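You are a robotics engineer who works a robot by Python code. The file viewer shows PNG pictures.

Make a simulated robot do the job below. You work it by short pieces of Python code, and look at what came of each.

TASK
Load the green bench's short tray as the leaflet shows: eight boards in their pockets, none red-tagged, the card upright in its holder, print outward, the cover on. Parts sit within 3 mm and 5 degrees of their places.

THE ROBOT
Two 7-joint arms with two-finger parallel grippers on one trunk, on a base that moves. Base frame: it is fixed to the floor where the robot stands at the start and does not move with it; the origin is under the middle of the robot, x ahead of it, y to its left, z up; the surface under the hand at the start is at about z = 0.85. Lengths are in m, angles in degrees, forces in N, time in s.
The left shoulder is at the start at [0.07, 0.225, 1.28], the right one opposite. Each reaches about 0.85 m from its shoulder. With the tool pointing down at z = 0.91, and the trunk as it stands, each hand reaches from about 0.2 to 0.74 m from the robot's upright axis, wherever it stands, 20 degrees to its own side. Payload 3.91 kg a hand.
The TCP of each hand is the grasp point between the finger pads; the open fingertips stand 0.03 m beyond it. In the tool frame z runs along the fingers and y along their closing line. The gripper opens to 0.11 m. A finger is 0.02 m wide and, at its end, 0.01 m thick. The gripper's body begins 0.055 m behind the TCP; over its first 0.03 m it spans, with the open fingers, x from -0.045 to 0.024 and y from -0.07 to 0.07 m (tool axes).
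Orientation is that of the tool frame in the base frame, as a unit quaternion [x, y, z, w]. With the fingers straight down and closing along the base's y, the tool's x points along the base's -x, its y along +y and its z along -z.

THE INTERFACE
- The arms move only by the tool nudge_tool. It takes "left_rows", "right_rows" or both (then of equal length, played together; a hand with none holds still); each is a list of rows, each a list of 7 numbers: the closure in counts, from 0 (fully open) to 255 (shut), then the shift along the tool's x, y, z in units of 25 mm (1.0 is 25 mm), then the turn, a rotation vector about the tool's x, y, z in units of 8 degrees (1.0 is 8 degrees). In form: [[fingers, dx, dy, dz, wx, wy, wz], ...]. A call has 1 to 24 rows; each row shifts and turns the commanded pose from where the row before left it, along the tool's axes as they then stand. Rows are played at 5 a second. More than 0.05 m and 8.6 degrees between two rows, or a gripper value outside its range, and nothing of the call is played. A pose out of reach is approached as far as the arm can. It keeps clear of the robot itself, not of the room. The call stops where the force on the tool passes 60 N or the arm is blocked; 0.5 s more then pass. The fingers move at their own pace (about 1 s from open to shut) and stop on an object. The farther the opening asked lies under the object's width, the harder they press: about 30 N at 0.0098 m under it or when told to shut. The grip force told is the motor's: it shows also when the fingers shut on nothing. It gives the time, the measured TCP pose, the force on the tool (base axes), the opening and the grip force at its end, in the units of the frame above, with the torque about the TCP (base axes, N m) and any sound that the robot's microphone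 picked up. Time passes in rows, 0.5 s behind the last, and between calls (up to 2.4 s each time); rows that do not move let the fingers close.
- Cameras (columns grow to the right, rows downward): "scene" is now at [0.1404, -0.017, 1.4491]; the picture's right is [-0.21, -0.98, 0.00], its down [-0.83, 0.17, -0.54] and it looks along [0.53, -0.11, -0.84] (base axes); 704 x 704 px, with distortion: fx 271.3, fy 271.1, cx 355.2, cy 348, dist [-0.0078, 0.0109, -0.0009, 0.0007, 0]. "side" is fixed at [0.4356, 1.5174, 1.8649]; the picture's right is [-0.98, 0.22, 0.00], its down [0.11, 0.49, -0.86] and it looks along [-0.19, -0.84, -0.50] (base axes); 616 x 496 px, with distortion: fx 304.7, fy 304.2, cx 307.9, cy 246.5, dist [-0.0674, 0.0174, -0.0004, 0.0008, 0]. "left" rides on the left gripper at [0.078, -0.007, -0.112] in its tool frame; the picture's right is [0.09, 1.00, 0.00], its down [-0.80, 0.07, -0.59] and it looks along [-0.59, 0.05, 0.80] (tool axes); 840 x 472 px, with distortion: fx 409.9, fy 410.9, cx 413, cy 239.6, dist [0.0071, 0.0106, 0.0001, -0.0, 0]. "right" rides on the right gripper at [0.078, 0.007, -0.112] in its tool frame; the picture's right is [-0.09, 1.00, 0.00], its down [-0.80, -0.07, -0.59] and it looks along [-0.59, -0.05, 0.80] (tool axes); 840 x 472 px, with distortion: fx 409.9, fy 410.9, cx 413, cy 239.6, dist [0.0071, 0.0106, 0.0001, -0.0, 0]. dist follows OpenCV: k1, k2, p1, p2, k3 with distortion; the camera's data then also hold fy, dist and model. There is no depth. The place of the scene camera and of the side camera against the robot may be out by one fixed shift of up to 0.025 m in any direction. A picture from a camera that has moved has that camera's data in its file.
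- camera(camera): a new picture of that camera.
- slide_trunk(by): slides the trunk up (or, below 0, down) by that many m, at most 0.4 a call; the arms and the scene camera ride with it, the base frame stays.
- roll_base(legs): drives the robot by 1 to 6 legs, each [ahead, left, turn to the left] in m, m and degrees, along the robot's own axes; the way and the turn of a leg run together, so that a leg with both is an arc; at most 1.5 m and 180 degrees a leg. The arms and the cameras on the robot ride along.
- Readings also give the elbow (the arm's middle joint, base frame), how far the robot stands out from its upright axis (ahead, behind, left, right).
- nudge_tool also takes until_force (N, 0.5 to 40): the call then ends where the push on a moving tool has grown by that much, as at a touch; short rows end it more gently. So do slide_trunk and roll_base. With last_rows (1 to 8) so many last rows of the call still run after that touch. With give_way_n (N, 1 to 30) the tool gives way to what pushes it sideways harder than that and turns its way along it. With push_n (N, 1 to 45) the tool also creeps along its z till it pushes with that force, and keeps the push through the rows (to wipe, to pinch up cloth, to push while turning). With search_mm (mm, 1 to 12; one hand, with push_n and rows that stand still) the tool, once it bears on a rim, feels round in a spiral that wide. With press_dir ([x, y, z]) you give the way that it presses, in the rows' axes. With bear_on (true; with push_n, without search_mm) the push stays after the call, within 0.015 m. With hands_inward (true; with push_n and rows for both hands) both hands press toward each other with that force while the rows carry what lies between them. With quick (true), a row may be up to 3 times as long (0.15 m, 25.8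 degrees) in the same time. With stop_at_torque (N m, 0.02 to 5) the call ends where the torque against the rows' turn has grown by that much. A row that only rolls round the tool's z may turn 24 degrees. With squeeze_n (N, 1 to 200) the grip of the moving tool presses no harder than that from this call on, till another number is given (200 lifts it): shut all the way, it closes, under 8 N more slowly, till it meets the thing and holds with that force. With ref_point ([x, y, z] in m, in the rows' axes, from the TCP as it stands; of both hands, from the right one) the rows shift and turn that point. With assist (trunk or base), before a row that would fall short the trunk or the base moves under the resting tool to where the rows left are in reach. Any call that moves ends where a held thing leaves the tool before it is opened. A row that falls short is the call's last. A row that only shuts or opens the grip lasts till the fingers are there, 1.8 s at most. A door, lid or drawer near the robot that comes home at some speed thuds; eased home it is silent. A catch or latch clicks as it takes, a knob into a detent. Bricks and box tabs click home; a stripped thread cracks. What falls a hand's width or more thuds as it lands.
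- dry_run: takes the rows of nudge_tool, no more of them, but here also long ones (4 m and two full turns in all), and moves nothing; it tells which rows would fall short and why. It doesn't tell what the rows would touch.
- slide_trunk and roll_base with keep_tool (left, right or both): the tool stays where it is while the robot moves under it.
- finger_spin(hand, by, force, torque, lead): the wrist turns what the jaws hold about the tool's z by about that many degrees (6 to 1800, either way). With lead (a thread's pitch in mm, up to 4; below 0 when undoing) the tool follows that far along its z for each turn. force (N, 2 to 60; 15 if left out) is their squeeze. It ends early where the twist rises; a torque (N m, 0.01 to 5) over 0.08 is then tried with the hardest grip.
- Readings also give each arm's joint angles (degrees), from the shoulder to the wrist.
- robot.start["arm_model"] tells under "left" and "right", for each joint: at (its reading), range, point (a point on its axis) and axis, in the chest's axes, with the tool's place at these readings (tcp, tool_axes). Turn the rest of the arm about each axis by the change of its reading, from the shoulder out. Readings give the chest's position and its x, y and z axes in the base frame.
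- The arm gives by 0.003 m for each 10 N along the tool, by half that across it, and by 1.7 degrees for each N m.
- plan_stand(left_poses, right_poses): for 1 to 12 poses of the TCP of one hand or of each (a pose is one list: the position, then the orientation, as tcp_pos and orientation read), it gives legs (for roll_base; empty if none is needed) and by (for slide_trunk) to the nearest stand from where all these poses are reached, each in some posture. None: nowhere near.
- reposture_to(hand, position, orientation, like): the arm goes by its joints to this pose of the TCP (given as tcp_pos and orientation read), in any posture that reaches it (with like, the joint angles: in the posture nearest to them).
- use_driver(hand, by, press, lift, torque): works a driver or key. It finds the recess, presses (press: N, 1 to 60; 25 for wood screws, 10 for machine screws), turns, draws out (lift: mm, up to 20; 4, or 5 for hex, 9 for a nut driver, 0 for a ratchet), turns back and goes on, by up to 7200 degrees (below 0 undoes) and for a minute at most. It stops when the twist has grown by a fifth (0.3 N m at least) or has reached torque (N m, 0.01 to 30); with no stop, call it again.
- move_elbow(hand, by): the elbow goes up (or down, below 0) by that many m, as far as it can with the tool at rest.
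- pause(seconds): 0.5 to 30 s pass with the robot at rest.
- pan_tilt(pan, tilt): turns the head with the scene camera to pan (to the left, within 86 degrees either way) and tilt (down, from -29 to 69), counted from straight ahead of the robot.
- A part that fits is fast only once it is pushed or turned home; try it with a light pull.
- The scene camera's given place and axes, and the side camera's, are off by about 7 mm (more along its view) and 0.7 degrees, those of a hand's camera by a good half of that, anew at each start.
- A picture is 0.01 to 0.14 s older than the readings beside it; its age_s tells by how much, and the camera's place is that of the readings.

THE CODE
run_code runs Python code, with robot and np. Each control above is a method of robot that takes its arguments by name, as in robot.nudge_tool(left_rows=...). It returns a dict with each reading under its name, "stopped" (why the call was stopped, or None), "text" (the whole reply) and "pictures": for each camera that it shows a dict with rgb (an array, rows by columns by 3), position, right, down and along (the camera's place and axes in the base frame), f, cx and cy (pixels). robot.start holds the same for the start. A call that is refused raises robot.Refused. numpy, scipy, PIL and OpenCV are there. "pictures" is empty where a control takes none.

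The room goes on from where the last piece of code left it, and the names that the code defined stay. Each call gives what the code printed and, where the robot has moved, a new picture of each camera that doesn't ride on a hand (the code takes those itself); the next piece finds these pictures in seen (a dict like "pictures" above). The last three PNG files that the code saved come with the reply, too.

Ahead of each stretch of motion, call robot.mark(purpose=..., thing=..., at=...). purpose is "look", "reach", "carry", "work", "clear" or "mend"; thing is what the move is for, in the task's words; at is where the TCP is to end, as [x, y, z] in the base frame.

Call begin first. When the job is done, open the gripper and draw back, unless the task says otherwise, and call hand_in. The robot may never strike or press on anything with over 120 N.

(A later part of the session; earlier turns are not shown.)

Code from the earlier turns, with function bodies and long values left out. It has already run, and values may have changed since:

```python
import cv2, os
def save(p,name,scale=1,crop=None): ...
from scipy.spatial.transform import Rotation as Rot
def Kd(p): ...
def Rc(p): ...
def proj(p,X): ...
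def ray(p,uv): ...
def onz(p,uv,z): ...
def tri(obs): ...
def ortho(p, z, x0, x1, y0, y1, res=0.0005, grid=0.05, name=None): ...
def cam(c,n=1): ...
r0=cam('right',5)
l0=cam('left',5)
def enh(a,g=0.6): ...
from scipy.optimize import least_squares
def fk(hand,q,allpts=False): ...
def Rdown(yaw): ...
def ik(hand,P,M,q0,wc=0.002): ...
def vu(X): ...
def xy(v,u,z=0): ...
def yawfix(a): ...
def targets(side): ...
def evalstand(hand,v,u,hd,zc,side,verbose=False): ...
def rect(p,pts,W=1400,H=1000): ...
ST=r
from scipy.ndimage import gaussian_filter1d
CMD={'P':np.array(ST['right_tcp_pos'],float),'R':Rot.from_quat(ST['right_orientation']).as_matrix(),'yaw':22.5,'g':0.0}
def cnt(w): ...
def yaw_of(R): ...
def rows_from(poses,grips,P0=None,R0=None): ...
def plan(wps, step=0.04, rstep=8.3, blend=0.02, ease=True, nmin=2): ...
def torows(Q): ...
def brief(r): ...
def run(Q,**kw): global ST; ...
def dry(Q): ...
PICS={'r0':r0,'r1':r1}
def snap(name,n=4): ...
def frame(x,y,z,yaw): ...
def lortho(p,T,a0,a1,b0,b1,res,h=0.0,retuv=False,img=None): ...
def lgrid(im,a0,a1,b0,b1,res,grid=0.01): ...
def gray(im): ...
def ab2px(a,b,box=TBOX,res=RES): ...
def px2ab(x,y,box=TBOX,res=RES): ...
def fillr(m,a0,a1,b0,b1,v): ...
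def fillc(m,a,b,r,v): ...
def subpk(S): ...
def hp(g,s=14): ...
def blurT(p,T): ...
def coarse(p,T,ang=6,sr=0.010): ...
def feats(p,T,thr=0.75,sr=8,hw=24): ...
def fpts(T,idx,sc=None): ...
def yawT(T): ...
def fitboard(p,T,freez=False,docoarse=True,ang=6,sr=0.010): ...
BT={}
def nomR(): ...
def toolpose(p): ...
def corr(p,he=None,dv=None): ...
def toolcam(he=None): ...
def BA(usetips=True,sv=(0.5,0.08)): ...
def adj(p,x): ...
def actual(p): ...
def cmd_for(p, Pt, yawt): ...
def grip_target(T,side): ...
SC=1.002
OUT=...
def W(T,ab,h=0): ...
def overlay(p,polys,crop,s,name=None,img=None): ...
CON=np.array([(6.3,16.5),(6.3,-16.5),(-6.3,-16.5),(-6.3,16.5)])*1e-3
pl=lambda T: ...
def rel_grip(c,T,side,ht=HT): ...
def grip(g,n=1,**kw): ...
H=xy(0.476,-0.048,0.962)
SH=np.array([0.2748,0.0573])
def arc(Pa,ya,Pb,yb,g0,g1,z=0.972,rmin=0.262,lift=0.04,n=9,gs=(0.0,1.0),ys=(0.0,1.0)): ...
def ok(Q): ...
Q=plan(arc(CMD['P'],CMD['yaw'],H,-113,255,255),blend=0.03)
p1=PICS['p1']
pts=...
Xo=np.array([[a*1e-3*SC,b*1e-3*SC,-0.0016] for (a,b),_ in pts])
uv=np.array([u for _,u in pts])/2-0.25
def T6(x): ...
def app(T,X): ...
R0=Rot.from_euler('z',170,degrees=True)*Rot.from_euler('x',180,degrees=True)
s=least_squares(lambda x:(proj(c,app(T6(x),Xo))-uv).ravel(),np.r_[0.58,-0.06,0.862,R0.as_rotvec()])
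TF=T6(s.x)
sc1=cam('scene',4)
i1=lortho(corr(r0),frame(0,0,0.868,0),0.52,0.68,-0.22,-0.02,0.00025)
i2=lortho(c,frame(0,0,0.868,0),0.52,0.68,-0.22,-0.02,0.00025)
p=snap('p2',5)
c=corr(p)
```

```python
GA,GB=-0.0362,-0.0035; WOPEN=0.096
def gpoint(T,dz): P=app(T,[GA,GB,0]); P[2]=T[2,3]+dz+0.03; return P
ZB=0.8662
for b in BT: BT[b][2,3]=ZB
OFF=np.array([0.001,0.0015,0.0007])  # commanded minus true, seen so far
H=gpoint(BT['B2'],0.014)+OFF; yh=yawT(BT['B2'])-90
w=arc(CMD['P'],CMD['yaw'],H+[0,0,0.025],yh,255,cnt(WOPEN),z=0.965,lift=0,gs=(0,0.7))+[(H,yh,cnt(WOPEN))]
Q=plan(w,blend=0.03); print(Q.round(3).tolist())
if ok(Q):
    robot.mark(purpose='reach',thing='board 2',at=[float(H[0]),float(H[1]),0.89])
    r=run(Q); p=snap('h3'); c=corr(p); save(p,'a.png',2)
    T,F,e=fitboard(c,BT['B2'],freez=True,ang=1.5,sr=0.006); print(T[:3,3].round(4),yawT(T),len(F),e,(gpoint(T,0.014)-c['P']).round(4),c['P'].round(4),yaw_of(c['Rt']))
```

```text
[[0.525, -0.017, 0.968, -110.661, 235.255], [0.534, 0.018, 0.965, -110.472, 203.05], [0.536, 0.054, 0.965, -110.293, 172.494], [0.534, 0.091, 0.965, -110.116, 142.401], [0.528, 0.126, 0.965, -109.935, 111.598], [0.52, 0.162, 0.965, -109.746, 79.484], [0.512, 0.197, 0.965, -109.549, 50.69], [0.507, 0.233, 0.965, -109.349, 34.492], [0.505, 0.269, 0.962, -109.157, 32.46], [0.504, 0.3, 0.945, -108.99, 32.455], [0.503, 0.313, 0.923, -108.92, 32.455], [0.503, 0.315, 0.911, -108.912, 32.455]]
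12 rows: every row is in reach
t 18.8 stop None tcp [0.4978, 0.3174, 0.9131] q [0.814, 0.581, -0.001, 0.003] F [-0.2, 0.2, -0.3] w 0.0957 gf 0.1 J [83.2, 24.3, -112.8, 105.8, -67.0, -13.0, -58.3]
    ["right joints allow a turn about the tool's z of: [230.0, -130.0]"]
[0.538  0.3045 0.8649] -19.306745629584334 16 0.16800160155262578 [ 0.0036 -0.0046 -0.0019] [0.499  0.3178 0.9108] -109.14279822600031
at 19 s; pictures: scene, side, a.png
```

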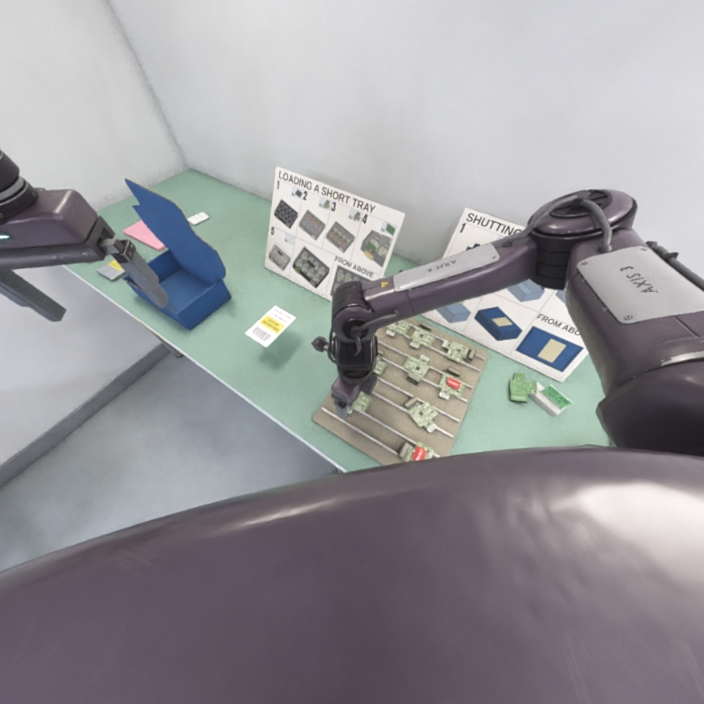

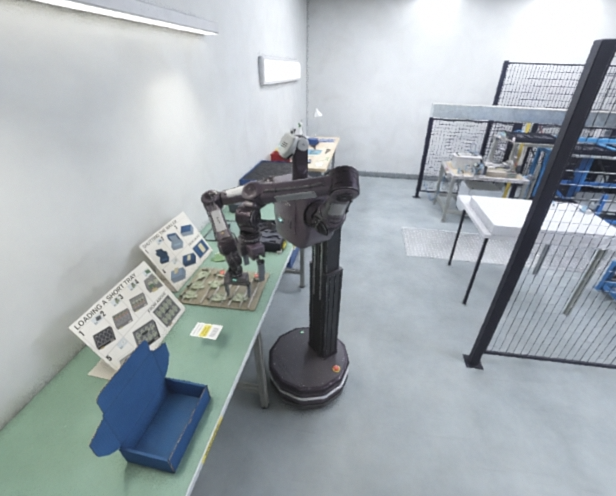

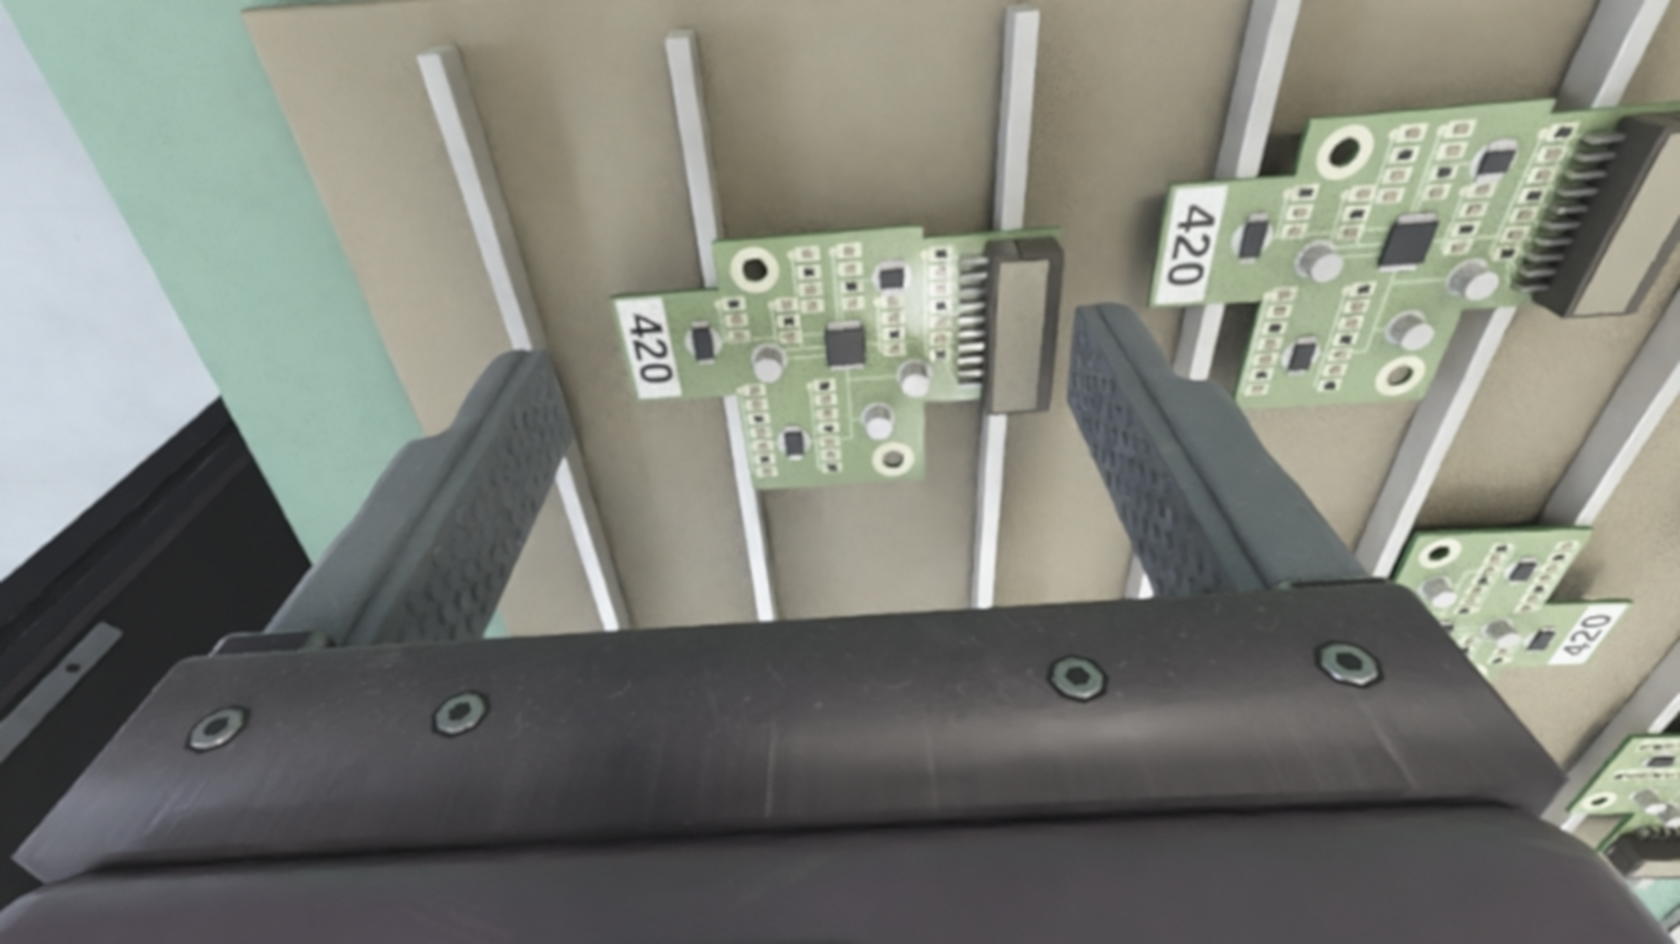

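```python
def rebase(c):
    # take the pose of picture c as where the commanded pose stands
    Rm=Rot.from_matrix([c['Rt'],Rot.from_quat(c['quat']).as_matrix()]).mean().as_matrix()
    CMD['P']=c['P'].copy(); CMD['R']=Rm; CMD['yaw']=CMD['yaw']+yawfix(yaw_of(c['Rt'])-CMD['yaw'])
def fit6(c,T,thr=0.75):
    for it in range(2):
        F=feats(c,T,thr); idx=[f[0] for f in F]; uv=np.array([f[1] for f in F])
        Tc=T@frame(-0.04,0,0,0); Ti=frame(0.04,0,0,0)
        s=least_squares(lambda x:(proj(c,fpts(Tc@T6(x)@Ti,idx))-uv).ravel(),np.zeros(6),loss='soft_l1',f_scale=0.3,x_scale=[1e-3]*3+[1e-2]*3); T=Tc@T6(s.x)@Ti
    return T,len(F),np.sqrt(np.mean(s.fun**2))
def inhand(c,T):
    G=app(T,[GA,GB,0]); g=c['Rt'].T@(G-c['P']); e=Rot.from_matrix(T[:3,:3]).as_euler('ZYX',degrees=True)
    print('in hand mm',(g*1e3).round(2),'yaw-rel',round(yawfix(e[0]-yaw_of(c['Rt'])),2),'pitch,roll',e[1:].round(2)); return g
T6b,n,e=fit6(c,T); inhand(c,T6b); print(n,e)
rebase(c); DEPTH=0.0061
G=gpoint(T,-DEPTH); yg=CMD['yaw']+yawfix(yawT(T)-90-CMD['yaw'])
Q=plan([(G+[0,0,0.012],yg,cnt(0.094)),(G,yg,cnt(0.094))],step=0.008,blend=0.003)
r=run(Q,until_force=3)
if not r['stopped']:
    r=grip(255,squeeze_n=12)
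    c=corr(snap('g2')); T,F,e=fitboard(c,T,freez=True,ang=1.5,sr=0.005); T6b,n,e=fit6(c,T); inhand(c,T6b); print(n,e)
    save(c,'a.png',4,(220,90,600,320))
```

```text
in hand mm [-3.05  4.78 46.02] yaw-rel 89.84 pitch,roll [ 0.01 -0.05]
16 0.1684603792913857
t 20.2 stop None tcp [0.5048, 0.3118, 0.8892] q [0.815, 0.58, -0.001, 0.0] F [0.1, -0.3, 0.6] w 0.0941 gf 0.0 J [80.9, 25.0, -114.6, 102.9, -63.8, -14.2, -62.1]
    ["right joints allow a turn about the tool's z of: [240.0, -120.0]"]
t 21.3 stop None tcp [0.5045, 0.3127, 0.8896] q [0.815, 0.58, 0.0, 0.0] F [-0.9, 0.4, 1.4] w 0.0872 gf 11.1 J [80.9, 24.9, -114.5, 103.0, -63.9, -14.3, -61.9]
    ["right joints allow a turn about the tool's z of: [240.0, -120.0]"]
in hand mm [-0.07  0.17 22.6 ] yaw-rel 90.39 pitch,roll [-0.16  0.22]
19 0.20543119484233477
at 21 s; pictures: scene, side, a.png
```

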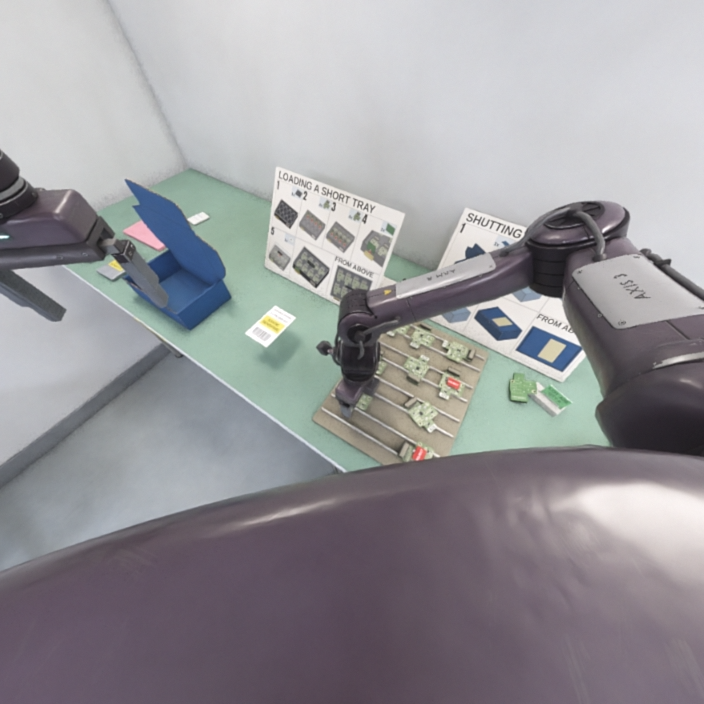

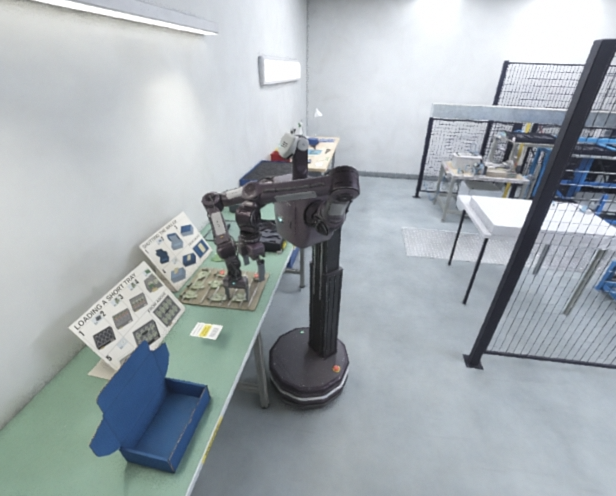

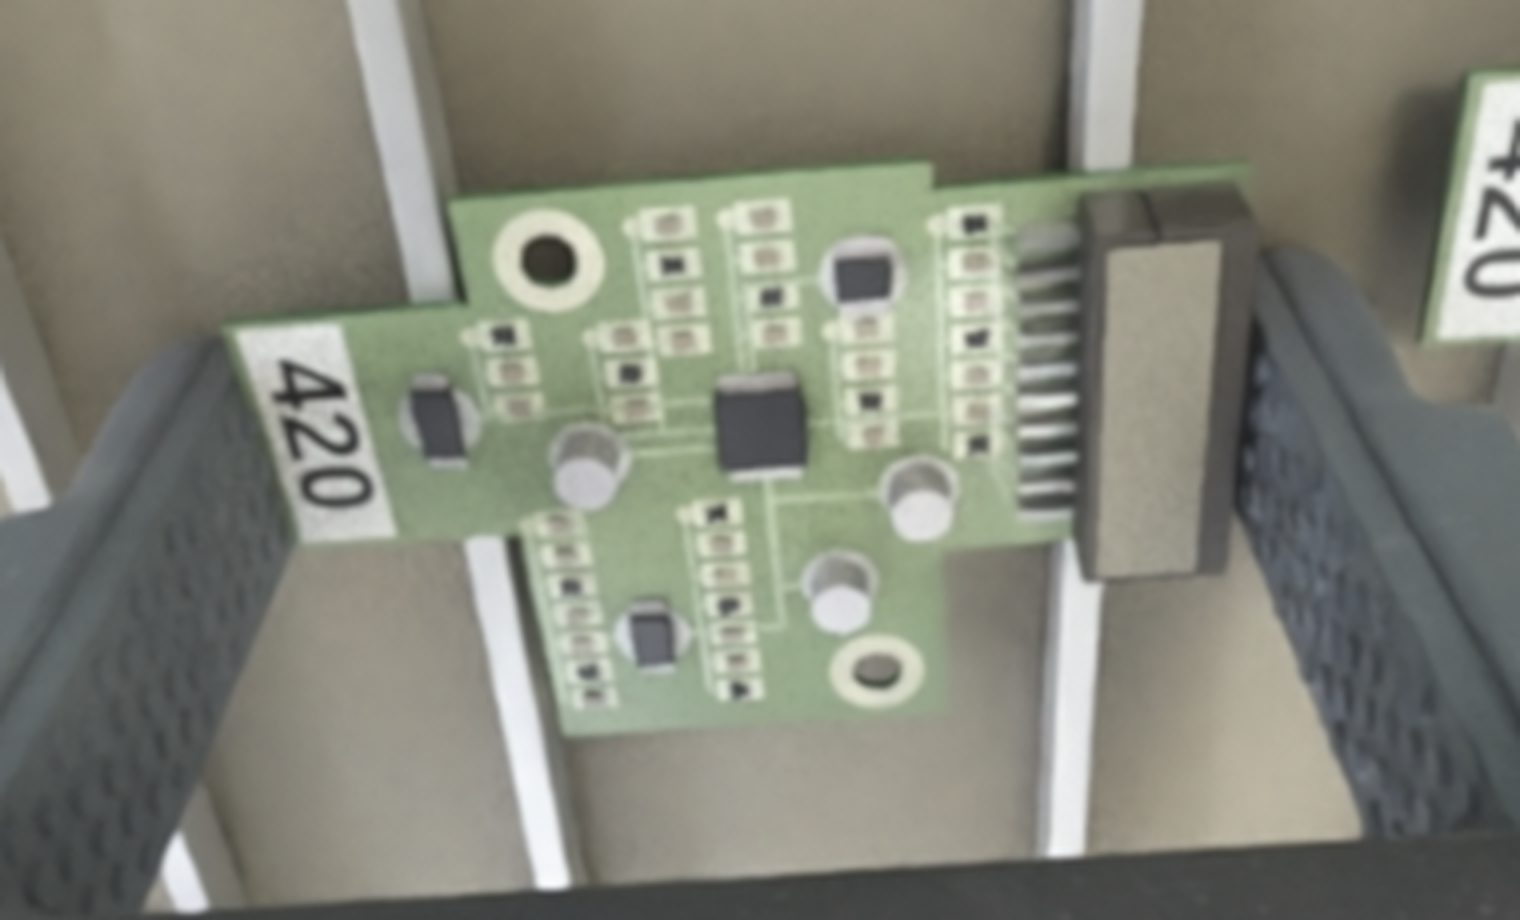

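```python
def Ttool(c): T=np.eye(4); T[:3,:3]=c['Rt']; T[:3,3]=c['P']; return T
IH=np.linalg.inv(Ttool(c))@T6b
def held(c):
    global IH
    T,n,e=fit6(c,Ttool(c)@IH); IH=np.linalg.inv(Ttool(c))@T; g=inhand(c,T); print('   n',n,'rms',round(e,2)); return T
robot.mark(purpose='carry',thing='board 2',at=[float(x) for x in xy(0.44,-0.052,0.91)])
r=run(plan([(CMD['P']+[0,0,0.010],CMD['yaw'],255)],step=0.006))
held(corr(snap('g3')))
r=robot.pause(seconds=2.0); ST=r; brief(r)
held(corr(snap('g4')))
```

```text
t 22.2 stop None tcp [0.5046, 0.3104, 0.8992] q [0.814, 0.58, 0.001, 0.001] F [-0.3, 0.6, -1.0] w 0.0872 gf 11.5 J [81.9, 25.4, -113.9, 104.2, -65.0, -13.9, -61.1]
    ["right joints allow a turn about the tool's z of: [240.0, -130.0]"]
in hand mm [-0.06  0.16 22.57] yaw-rel 90.4 pitch,roll [-0.27  0.16]
   n 19 rms 0.22
t 24.2 stop None tcp [0.5047, 0.3104, 0.8992] q [0.814, 0.58, 0.001, 0.001] F [-0.1, 0.1, 0.0] w 0.0872 gf 11.3 J [81.9, 25.4, -113.9, 104.3, -65.0, -13.9, -61.1]
in hand mm [-0.06  0.16 22.58] yaw-rel 90.4 pitch,roll [-0.29  0.19]
   n 19 rms 0.21
at 24 s; pictures: scene, side
```

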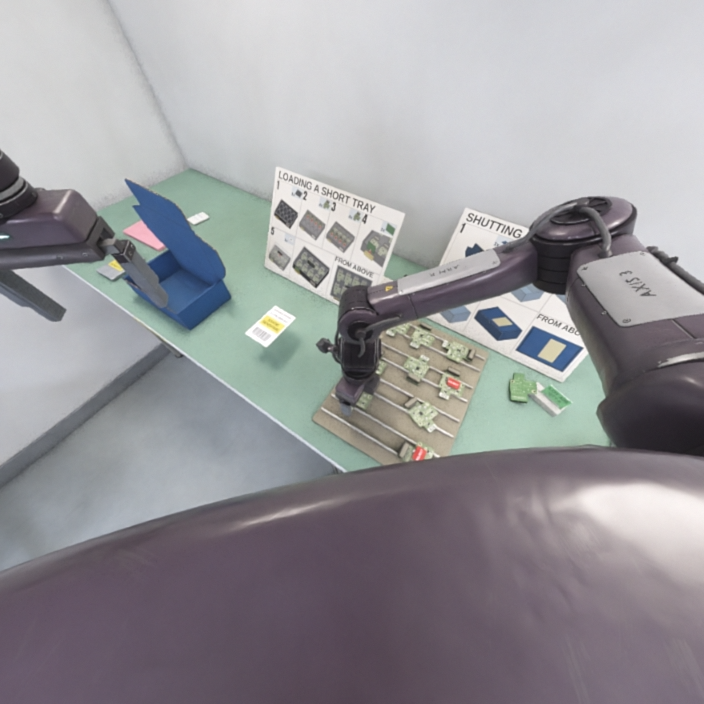

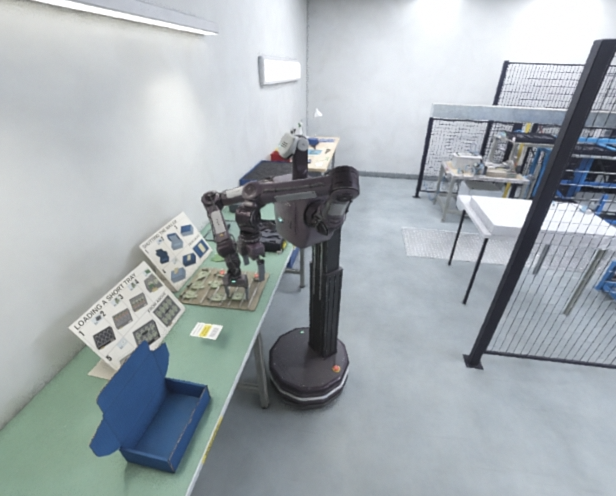

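```python
H=xy(0.440,-0.053,0.955)
Q=plan(arc(CMD['P'],CMD['yaw'],H,-113.4,255,255,z=0.966,lift=0.02,rmin=0.268),step=0.033,blend=0.03)
if ok(Q):
    r=run(Q); p=snap('p3',5); c=corr(p); held(c); save(enh(p['rgb'],0.75),'a.png',2); print(c['P'].round(4),H.round(4))
```

```text
20 rows: every row is in reach
t 29.3 stop None tcp [0.3931, -0.2106, 0.9536] q [0.835, 0.551, 0.0, -0.003] F [0.5, 0.2, -0.3] w 0.0872 gf 11.6 J [69.4, 138.2, -112.9, 121.9, -50.7, -4.6, -155.6]
    ["right joints allow a turn about the tool's z of: [330.0, -20.0]"]
in hand mm [-0.06  0.16 22.75] yaw-rel 90.41 pitch,roll [0.06 0.32]
   n 19 rms 0.2
[ 0.3934 -0.2099  0.9528] [ 0.3918 -0.2072  0.955 ]
at 29 s; pictures: scene, side, a.png
```

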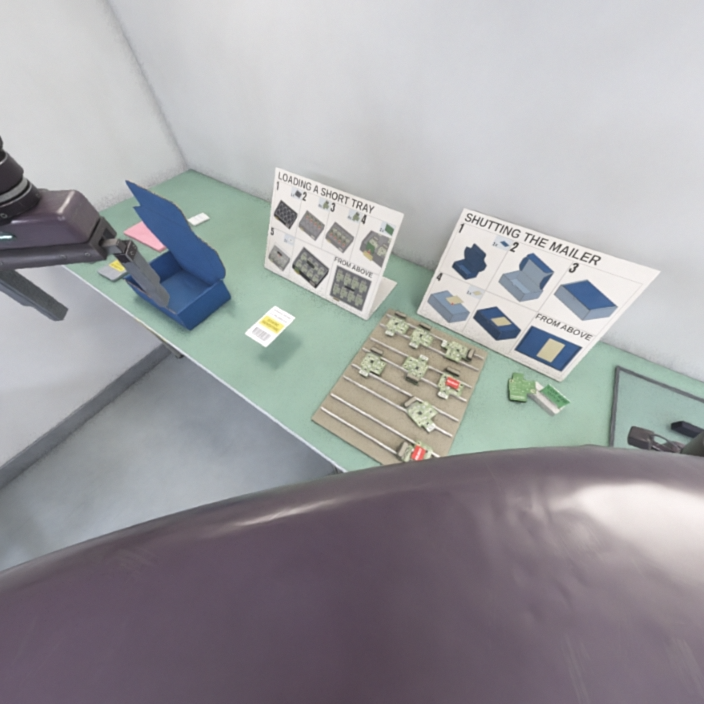

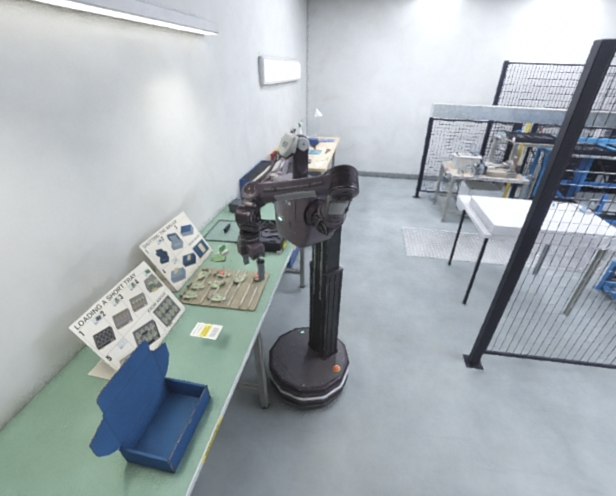

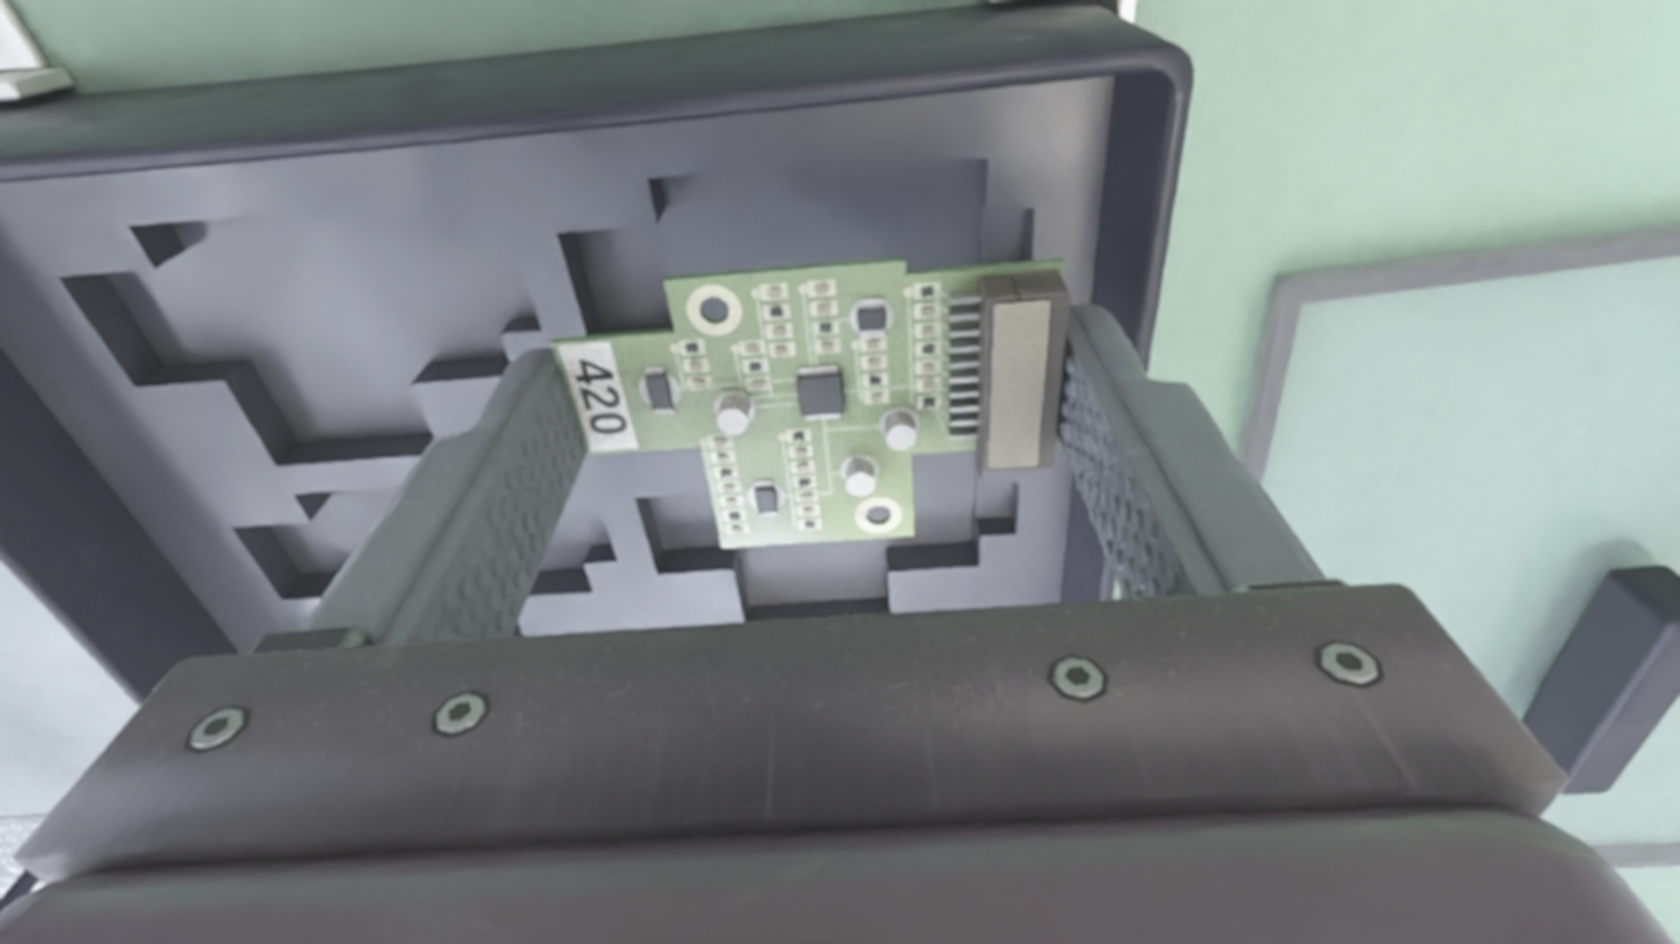

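```python
def pocket(cl,ca=None):
    ca=cl if ca is None else ca
    o=OUT*SC; sa=np.array([1,1,1,1,-1,-1,-1,-1,-1,-1,1,1]); sb=np.array([1,-1,-1,-1,-1,-1,-1,1,1,1,1,1])
    return o+np.c_[sa*ca,sb*cl]
# index: 0 neckLB,1 neckRB,2 neckRin,3 bodyRB,4 bodyRF,5 tabRin,6 tabRF,7 tabLF,8 tabLin,9 bodyLF,10 bodyLB,11 neckLin
obs3={(0,0):{0:(987,159),9:(649,178),7:(558,235)},(1,0):{9:(132,227),8:(157,267),7:(63,278),6:(135,386),5:(227,378),4:(277,464),2:(413,383),1:(504,375)},
 (0,1):{7:(637,499),6:(659,573),5:(737,568),2:(888,571),1:(978,565),3:(889,611),4:(746,621)},(1,1):{9:(296,495),8:(312,520),7:(234,528),6:(282,598),1:(590,590)}}
obs0={(1,0):{3:(872,228),2:(995,268),1:(985,420),0:(1208,494)},(1,1):{3:(398,72),2:(540,122),1:(544,284),0:(787,361)},(1,2):{1:(62,130),0:(330,218)},
 (0,0):{6:(1002,543),5:(992,646),4:(850,617),3:(842,815),0:(1128,1005)},(0,1):{6:(582,420),5:(585,532),4:(430,493),3:(447,706),2:(562,742),1:(565,856),0:(772,911)},(0,2):{6:(118,277),5:(137,403),3:(20,592),2:(146,628),1:(168,749),0:(385,812)}}
c3=corr(PICS['p3']); c0=corr(r0)
def PT(tp,row,col): return frame(tp[0]/1e3,tp[1]/1e3,tp[2]/1e3,tp[3])@frame(-row*tp[4]/1e3,-col*tp[5]/1e3,0,0)
def res(x):
    o=[]; pk=pocket(x[6]/1e3,x[7]/1e3)
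    for cc,ob,f,dv,sg in ((c3,obs3,lambda u:np.array(u)/2-0.25,np.zeros(3),0.6),(c0,obs0,lambda u:np.array([60+u[0]/5-0.4,u[1]/5-0.4]),x[8:11]/1e3,0.6)):
        for (rw,cl),d in ob.items():
            for i,u in d.items(): o.append((proj(cc,W(PT(x,rw,cl),pk[[i]])[0]+dv)-f(u))/sg)
    return np.r_[np.concatenate(o),x[8:11]/1.3]
P00=xy(0.476,-0.051)*1e3
s=least_squares(res,np.r_[P00[0],P00[1],877,-23,114,74,2,2,0,0,0],loss='soft_l1'); TP=s.x.copy(); print(TP.round(2),np.sqrt(np.diag(np.linalg.inv(s.jac.T@s.jac))).round(2),np.sqrt(np.mean(s.fun**2)))
pk=pocket(TP[6]/1e3,TP[7]/1e3)
pl=[(W(PT(TP,rw,cl),pk),(255,0,0)) for rw in (0,1) for cl in (0,1)]+[(W(PT(TP,rw,cl),pk,-0.010),(0,255,255)) for rw in (0,1) for cl in (0,1)]
big=np.clip((c3['rgb'].astype(float)-20)*2,0,255).astype(np.uint8)
overlay(c3,pl,(10,60,300,330),6,'a.png',big); overlay(c3,pl,(270,20,600,330),5,'b.png',big)
```

```text
[ 4.2222e+02 -2.1528e+02  8.8625e+02 -2.2820e+01  1.1148e+02  7.1650e+01
  1.3700e+00  1.4800e+00 -1.1600e+00  1.0700e+00 -3.4000e-01] [0.25 0.32 0.77 0.06 0.48 0.3  0.12 0.18 0.82 0.45 0.84] 1.746369770934812
at 29 s; pictures: a.png, b.png
```

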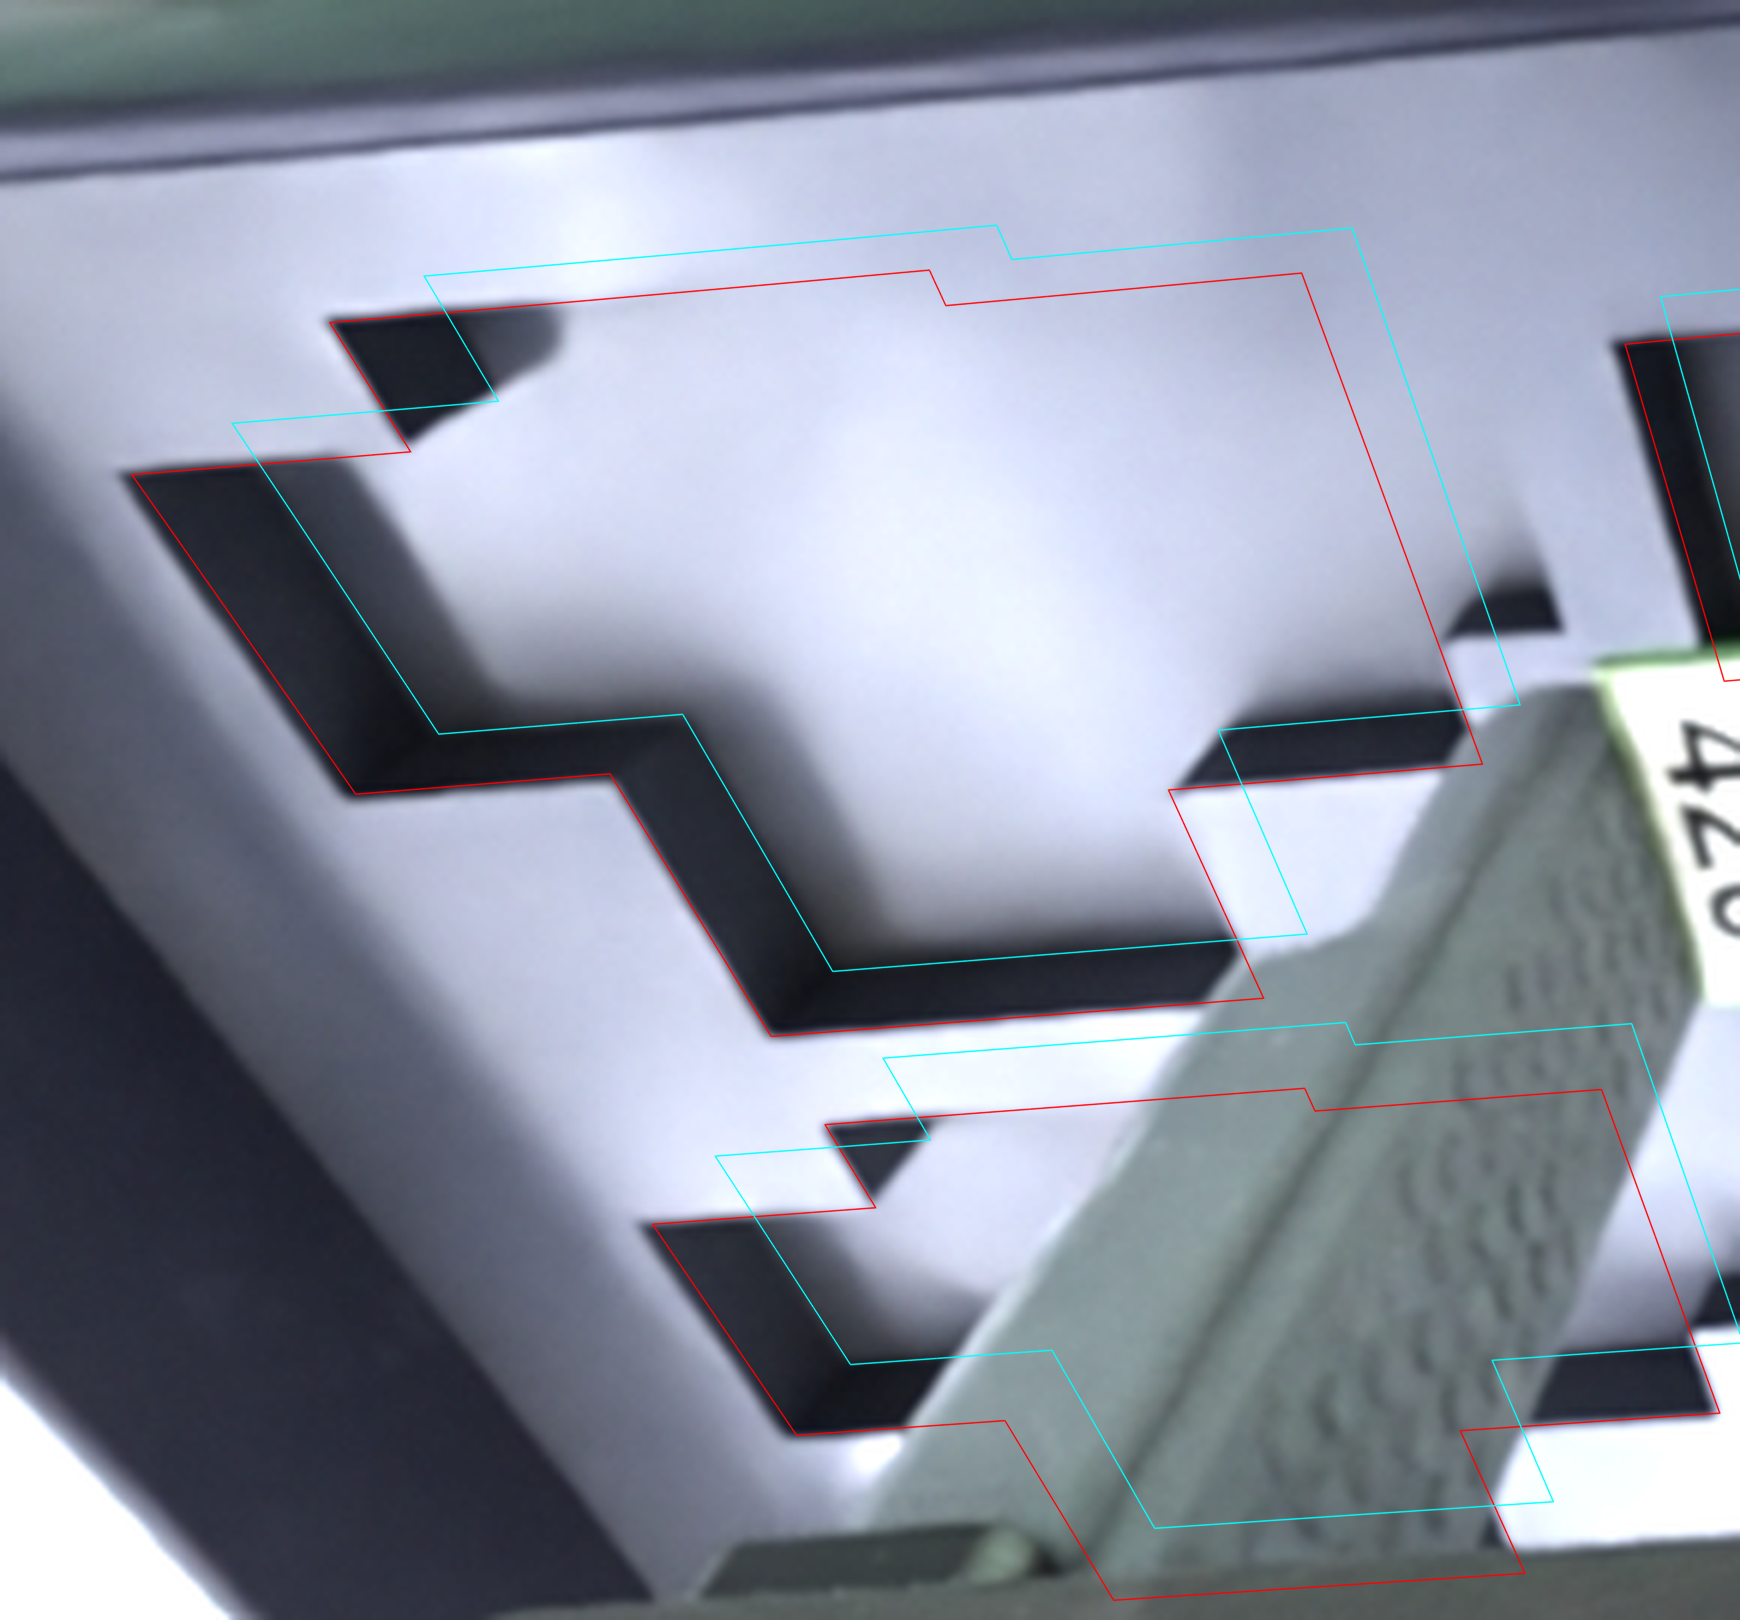

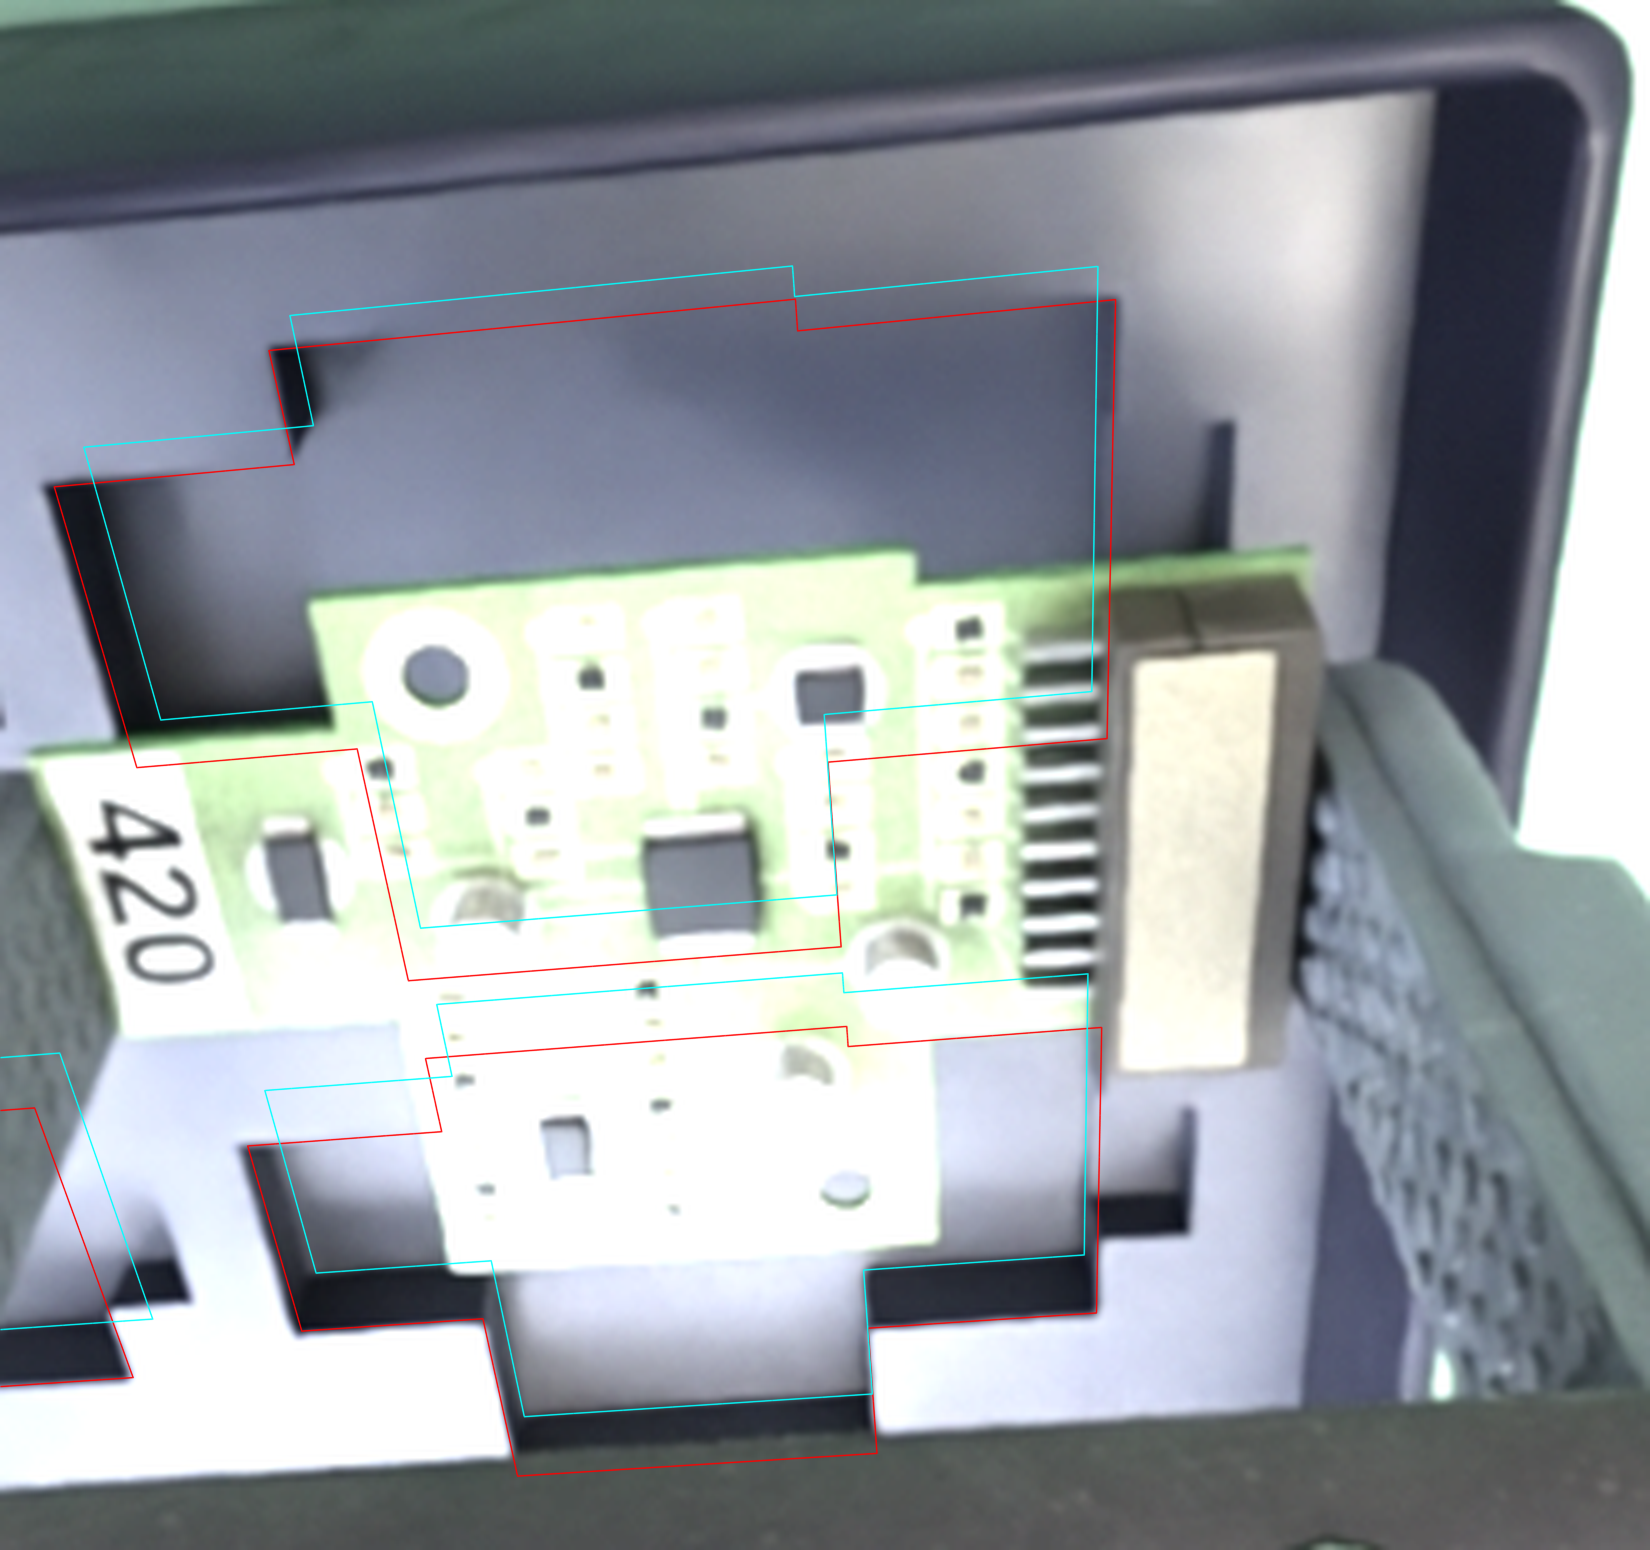

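```python
from scipy.ndimage import map_coordinates
def occl(c,boardsT=(),dil=4):
    m=np.zeros((472,840),np.uint8); tc=toolcam(); w=c.get('w',0.11)/2
    def hull(uv): cv2.fillConvexPoly(m,cv2.convexHull(np.round(uv).astype(np.int32)),1)
    for sg in (-1,1):
        for (z0,z1,t) in ((0.012,0.031,0.012),(-0.06,0.014,0.018)):
            hull(proj(tc,np.array([[x,sg*(w+y),z] for x in(-0.0105,0.0115) for y in(0,t) for z in(z0,z1)])))
    cv2.fillPoly(m,[np.array([(0,425),(90,326),(705,288),(790,385),(840,385),(840,472),(0,472)],np.int32)],1)
    for T in boardsT:
        for h in (0,-0.0016): cv2.fillPoly(m,[np.round(proj(c,W(T,OUT,h))).astype(np.int32)],1)
        hull(proj(c,np.r_[W(T,CON,0),W(T,CON,0.009)]))
    return cv2.dilate(m,np.ones((2*dil+1,2*dil+1),np.uint8))
def pocket2(e):  # e: extra clearance per segment (12), segment i from vertex i to i+1
    o=OUT*SC; o=o.copy()
    nrm=np.array([(1,0),(0,-1),(1,0),(0,-1),(-1,0),(0,-1),(-1,0),(0,1),(-1,0),(0,1),(1,0),(0,1)],float)
    for i in range(12): o[i]+=nrm[i]*e[i]+nrm[i-1]*e[i-1]
    return o,nrm
def edges(c,tp,e,mask,skip=(),sr=3.0,depth=0.010):
    g=np.log(gray(c['rgb'])+12); pk,nrm=pocket2(e); out=[]
    for rw in (0,1):
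        for cl in range(4):
            if (rw,cl) in skip: continue
            T=PT(tp,rw,cl)
            for i in range(12):
                A,B=pk[i],pk[(i+1)%12]; L=np.linalg.norm(B-A)
                if L<0.006: continue
                for t in np.arange(0.002,L-0.0019,0.002):
                    ab=A+(B-A)*t/L
                    if i==0 and abs(ab[1])<0.011: continue
                    X=W(T,[ab])[0]; nw=T[:3,:3]@np.r_[nrm[i],0]
                    if (X-c['position'])@nw<=0: continue
                    u=proj(c,X); u2=proj(c,W(T,[ab+(B-A)/L*0.001])[0]); d=(u2-u)/np.linalg.norm(u2-u); n=np.array([-d[1],d[0]])
                    if (proj(c,X+nw*0.001)-u)@n<0: n=-n
                    if -(proj(c,X-[0,0,depth])-u)@n<3.5: continue
                    if not(6<u[0]<833 and 6<u[1]<465) or mask[int(u[1]),int(u[0])]: continue
                    ts=np.arange(-sr-1,sr+1.01,0.25); pr=np.mean([map_coordinates(np.exp(g),[(u[1]+ts*n[1]+k*d[1]),(u[0]+ts*n[0]+k*d[0])],order=1) for k in(-1,0,1)],0)
                    gr=gaussian_filter1d(pr,2,order=1); j=np.argmax(gr[4:-4])+4
                    if j in(4,len(ts)-5) or gr[j]<1.0: continue
                    dj=(gr[j-1]-gr[j+1])/(2*(gr[j-1]-2*gr[j]+gr[j+1]))
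                    out.append((rw,cl,i,t/L,u+n*(ts[j]+dj*0.25),n))
    return out
def eres(c,tp,e,E,dv=np.zeros(3)):
    pk,_=pocket2(e); Ts={(rw,cl):PT(tp,rw,cl) for rw in(0,1) for cl in range(4)}
    X=np.array([app(Ts[(rw,cl)],np.r_[pk[i]*(1-t)+pk[(i+1)%12]*t,0]) for rw,cl,i,t,u,n in E])+dv
    return np.sum((proj(c,X)-np.array([q[4] for q in E]))*np.array([q[5] for q in E]),1)
EC=np.full(12,0.0015)
T3=Ttool(c3)@IH; m3=occl(c3,[T3]); c0['w']=0.11; m0=occl(c0)
x=np.r_[TP[:6],EC*1e3,TP[8:11]]
for it in range(2):
    E3=edges(c3,x[:6],x[6:18]/1e3,m3); c0s=dict(c0); c0s['position']=c0['position']-x[18:]/1e3; E0=edges(c0s,x[:6],x[6:18]/1e3,m0)
    s=least_squares(lambda x:np.r_[eres(c3,x[:6],x[6:18]/1e3,E3)/0.5,eres(c0,x[:6],x[6:18]/1e3,E0,x[18:]/1e3)/0.5,(x[6:18]-x[6:18].mean())/0.2,x[18:]/1.3],x,loss='soft_l1'); x=s.x
print(len(E3),len(E0),x.round(2),np.sqrt(np.mean(s.fun**2))); print(np.sqrt(np.diag(np.linalg.inv(s.jac.T@s.jac))).round(2))
print('segments seen',np.bincount([q[2] for q in E3+E0],minlength=12))
TP=x[:6].copy(); EC=x[6:18]/1e3
T00=PT(TP,0,0); iT=np.linalg.inv(T00)
# rim: back wall base and top, left wall top
for nm,uv,z in (('backwall base',[(556.5,38),(548,125)],TP[2]/1e3),('frontwall base',[(0,173),(120,325)],TP[2]/1e3)):
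    print(nm,app(iT,onz(c3,np.array(uv),z)).round(4))
for z in (0.912,0.916,0.92): print(z,'back top inner',app(iT,onz(c3,np.array([(587,55),(570,175)]),z)).round(4)[:,:2].tolist(),'outer',app(iT,onz(c3,np.array([(595.5,55),(575,180)]),z)).round(4)[:,:2].tolist(),'left inner',app(iT,onz(c3,np.array([(10,90),(550,38.5)]),z)).round(4)[:,:2].tolist())
```

```text
130 219 [ 4.2236e+02 -2.1508e+02  8.8656e+02 -2.2790e+01  1.1149e+02  7.1720e+01
  1.6800e+00  1.5000e+00  1.6100e+00  1.5600e+00  1.5000e+00  1.8700e+00
  2.4100e+00  1.6500e+00  1.4300e+00  1.6500e+00  1.6500e+00  1.6500e+00
 -8.7000e-01  6.9000e-01 -3.0000e-01] 0.351496945602383
[0.23 0.35 0.79 0.03 0.51 0.32 0.24 0.26 0.19 0.3  0.21 0.25 0.28 0.29
 0.21 0.29 0.29 0.29 0.92 0.45 0.88]
segments seen [52 68 41 81 18 36 44  0  9  0  0  0]
backwall base [[ 0.0328  0.0324  0.    ]
 [ 0.0331 -0.0019  0.    ]]
frontwall base [[-0.2174 -0.002   0.    ]
 [-0.217  -0.1059  0.    ]]
0.912 back top inner [[0.036, 0.0316], [0.0363, -0.013]] outer [[0.0388, 0.0313], [0.0385, -0.0154]] left inner [[-0.1623, 0.0382], [0.0233, 0.0378]]
0.916 back top inner [[0.0345, 0.0326], [0.0348, -0.0108]] outer [[0.0373, 0.0323], [0.037, -0.0131]] left inner [[-0.1584, 0.039], [0.0222, 0.0387]]
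0.92 back top inner [[0.0331, 0.0336], [0.0333, -0.0085]] outer [[0.0357, 0.0333], [0.0355, -0.0108]] left inner [[-0.1545, 0.0399], [0.021, 0.0395]]
at 29 s; pictures: none, as the robot has not moved
```

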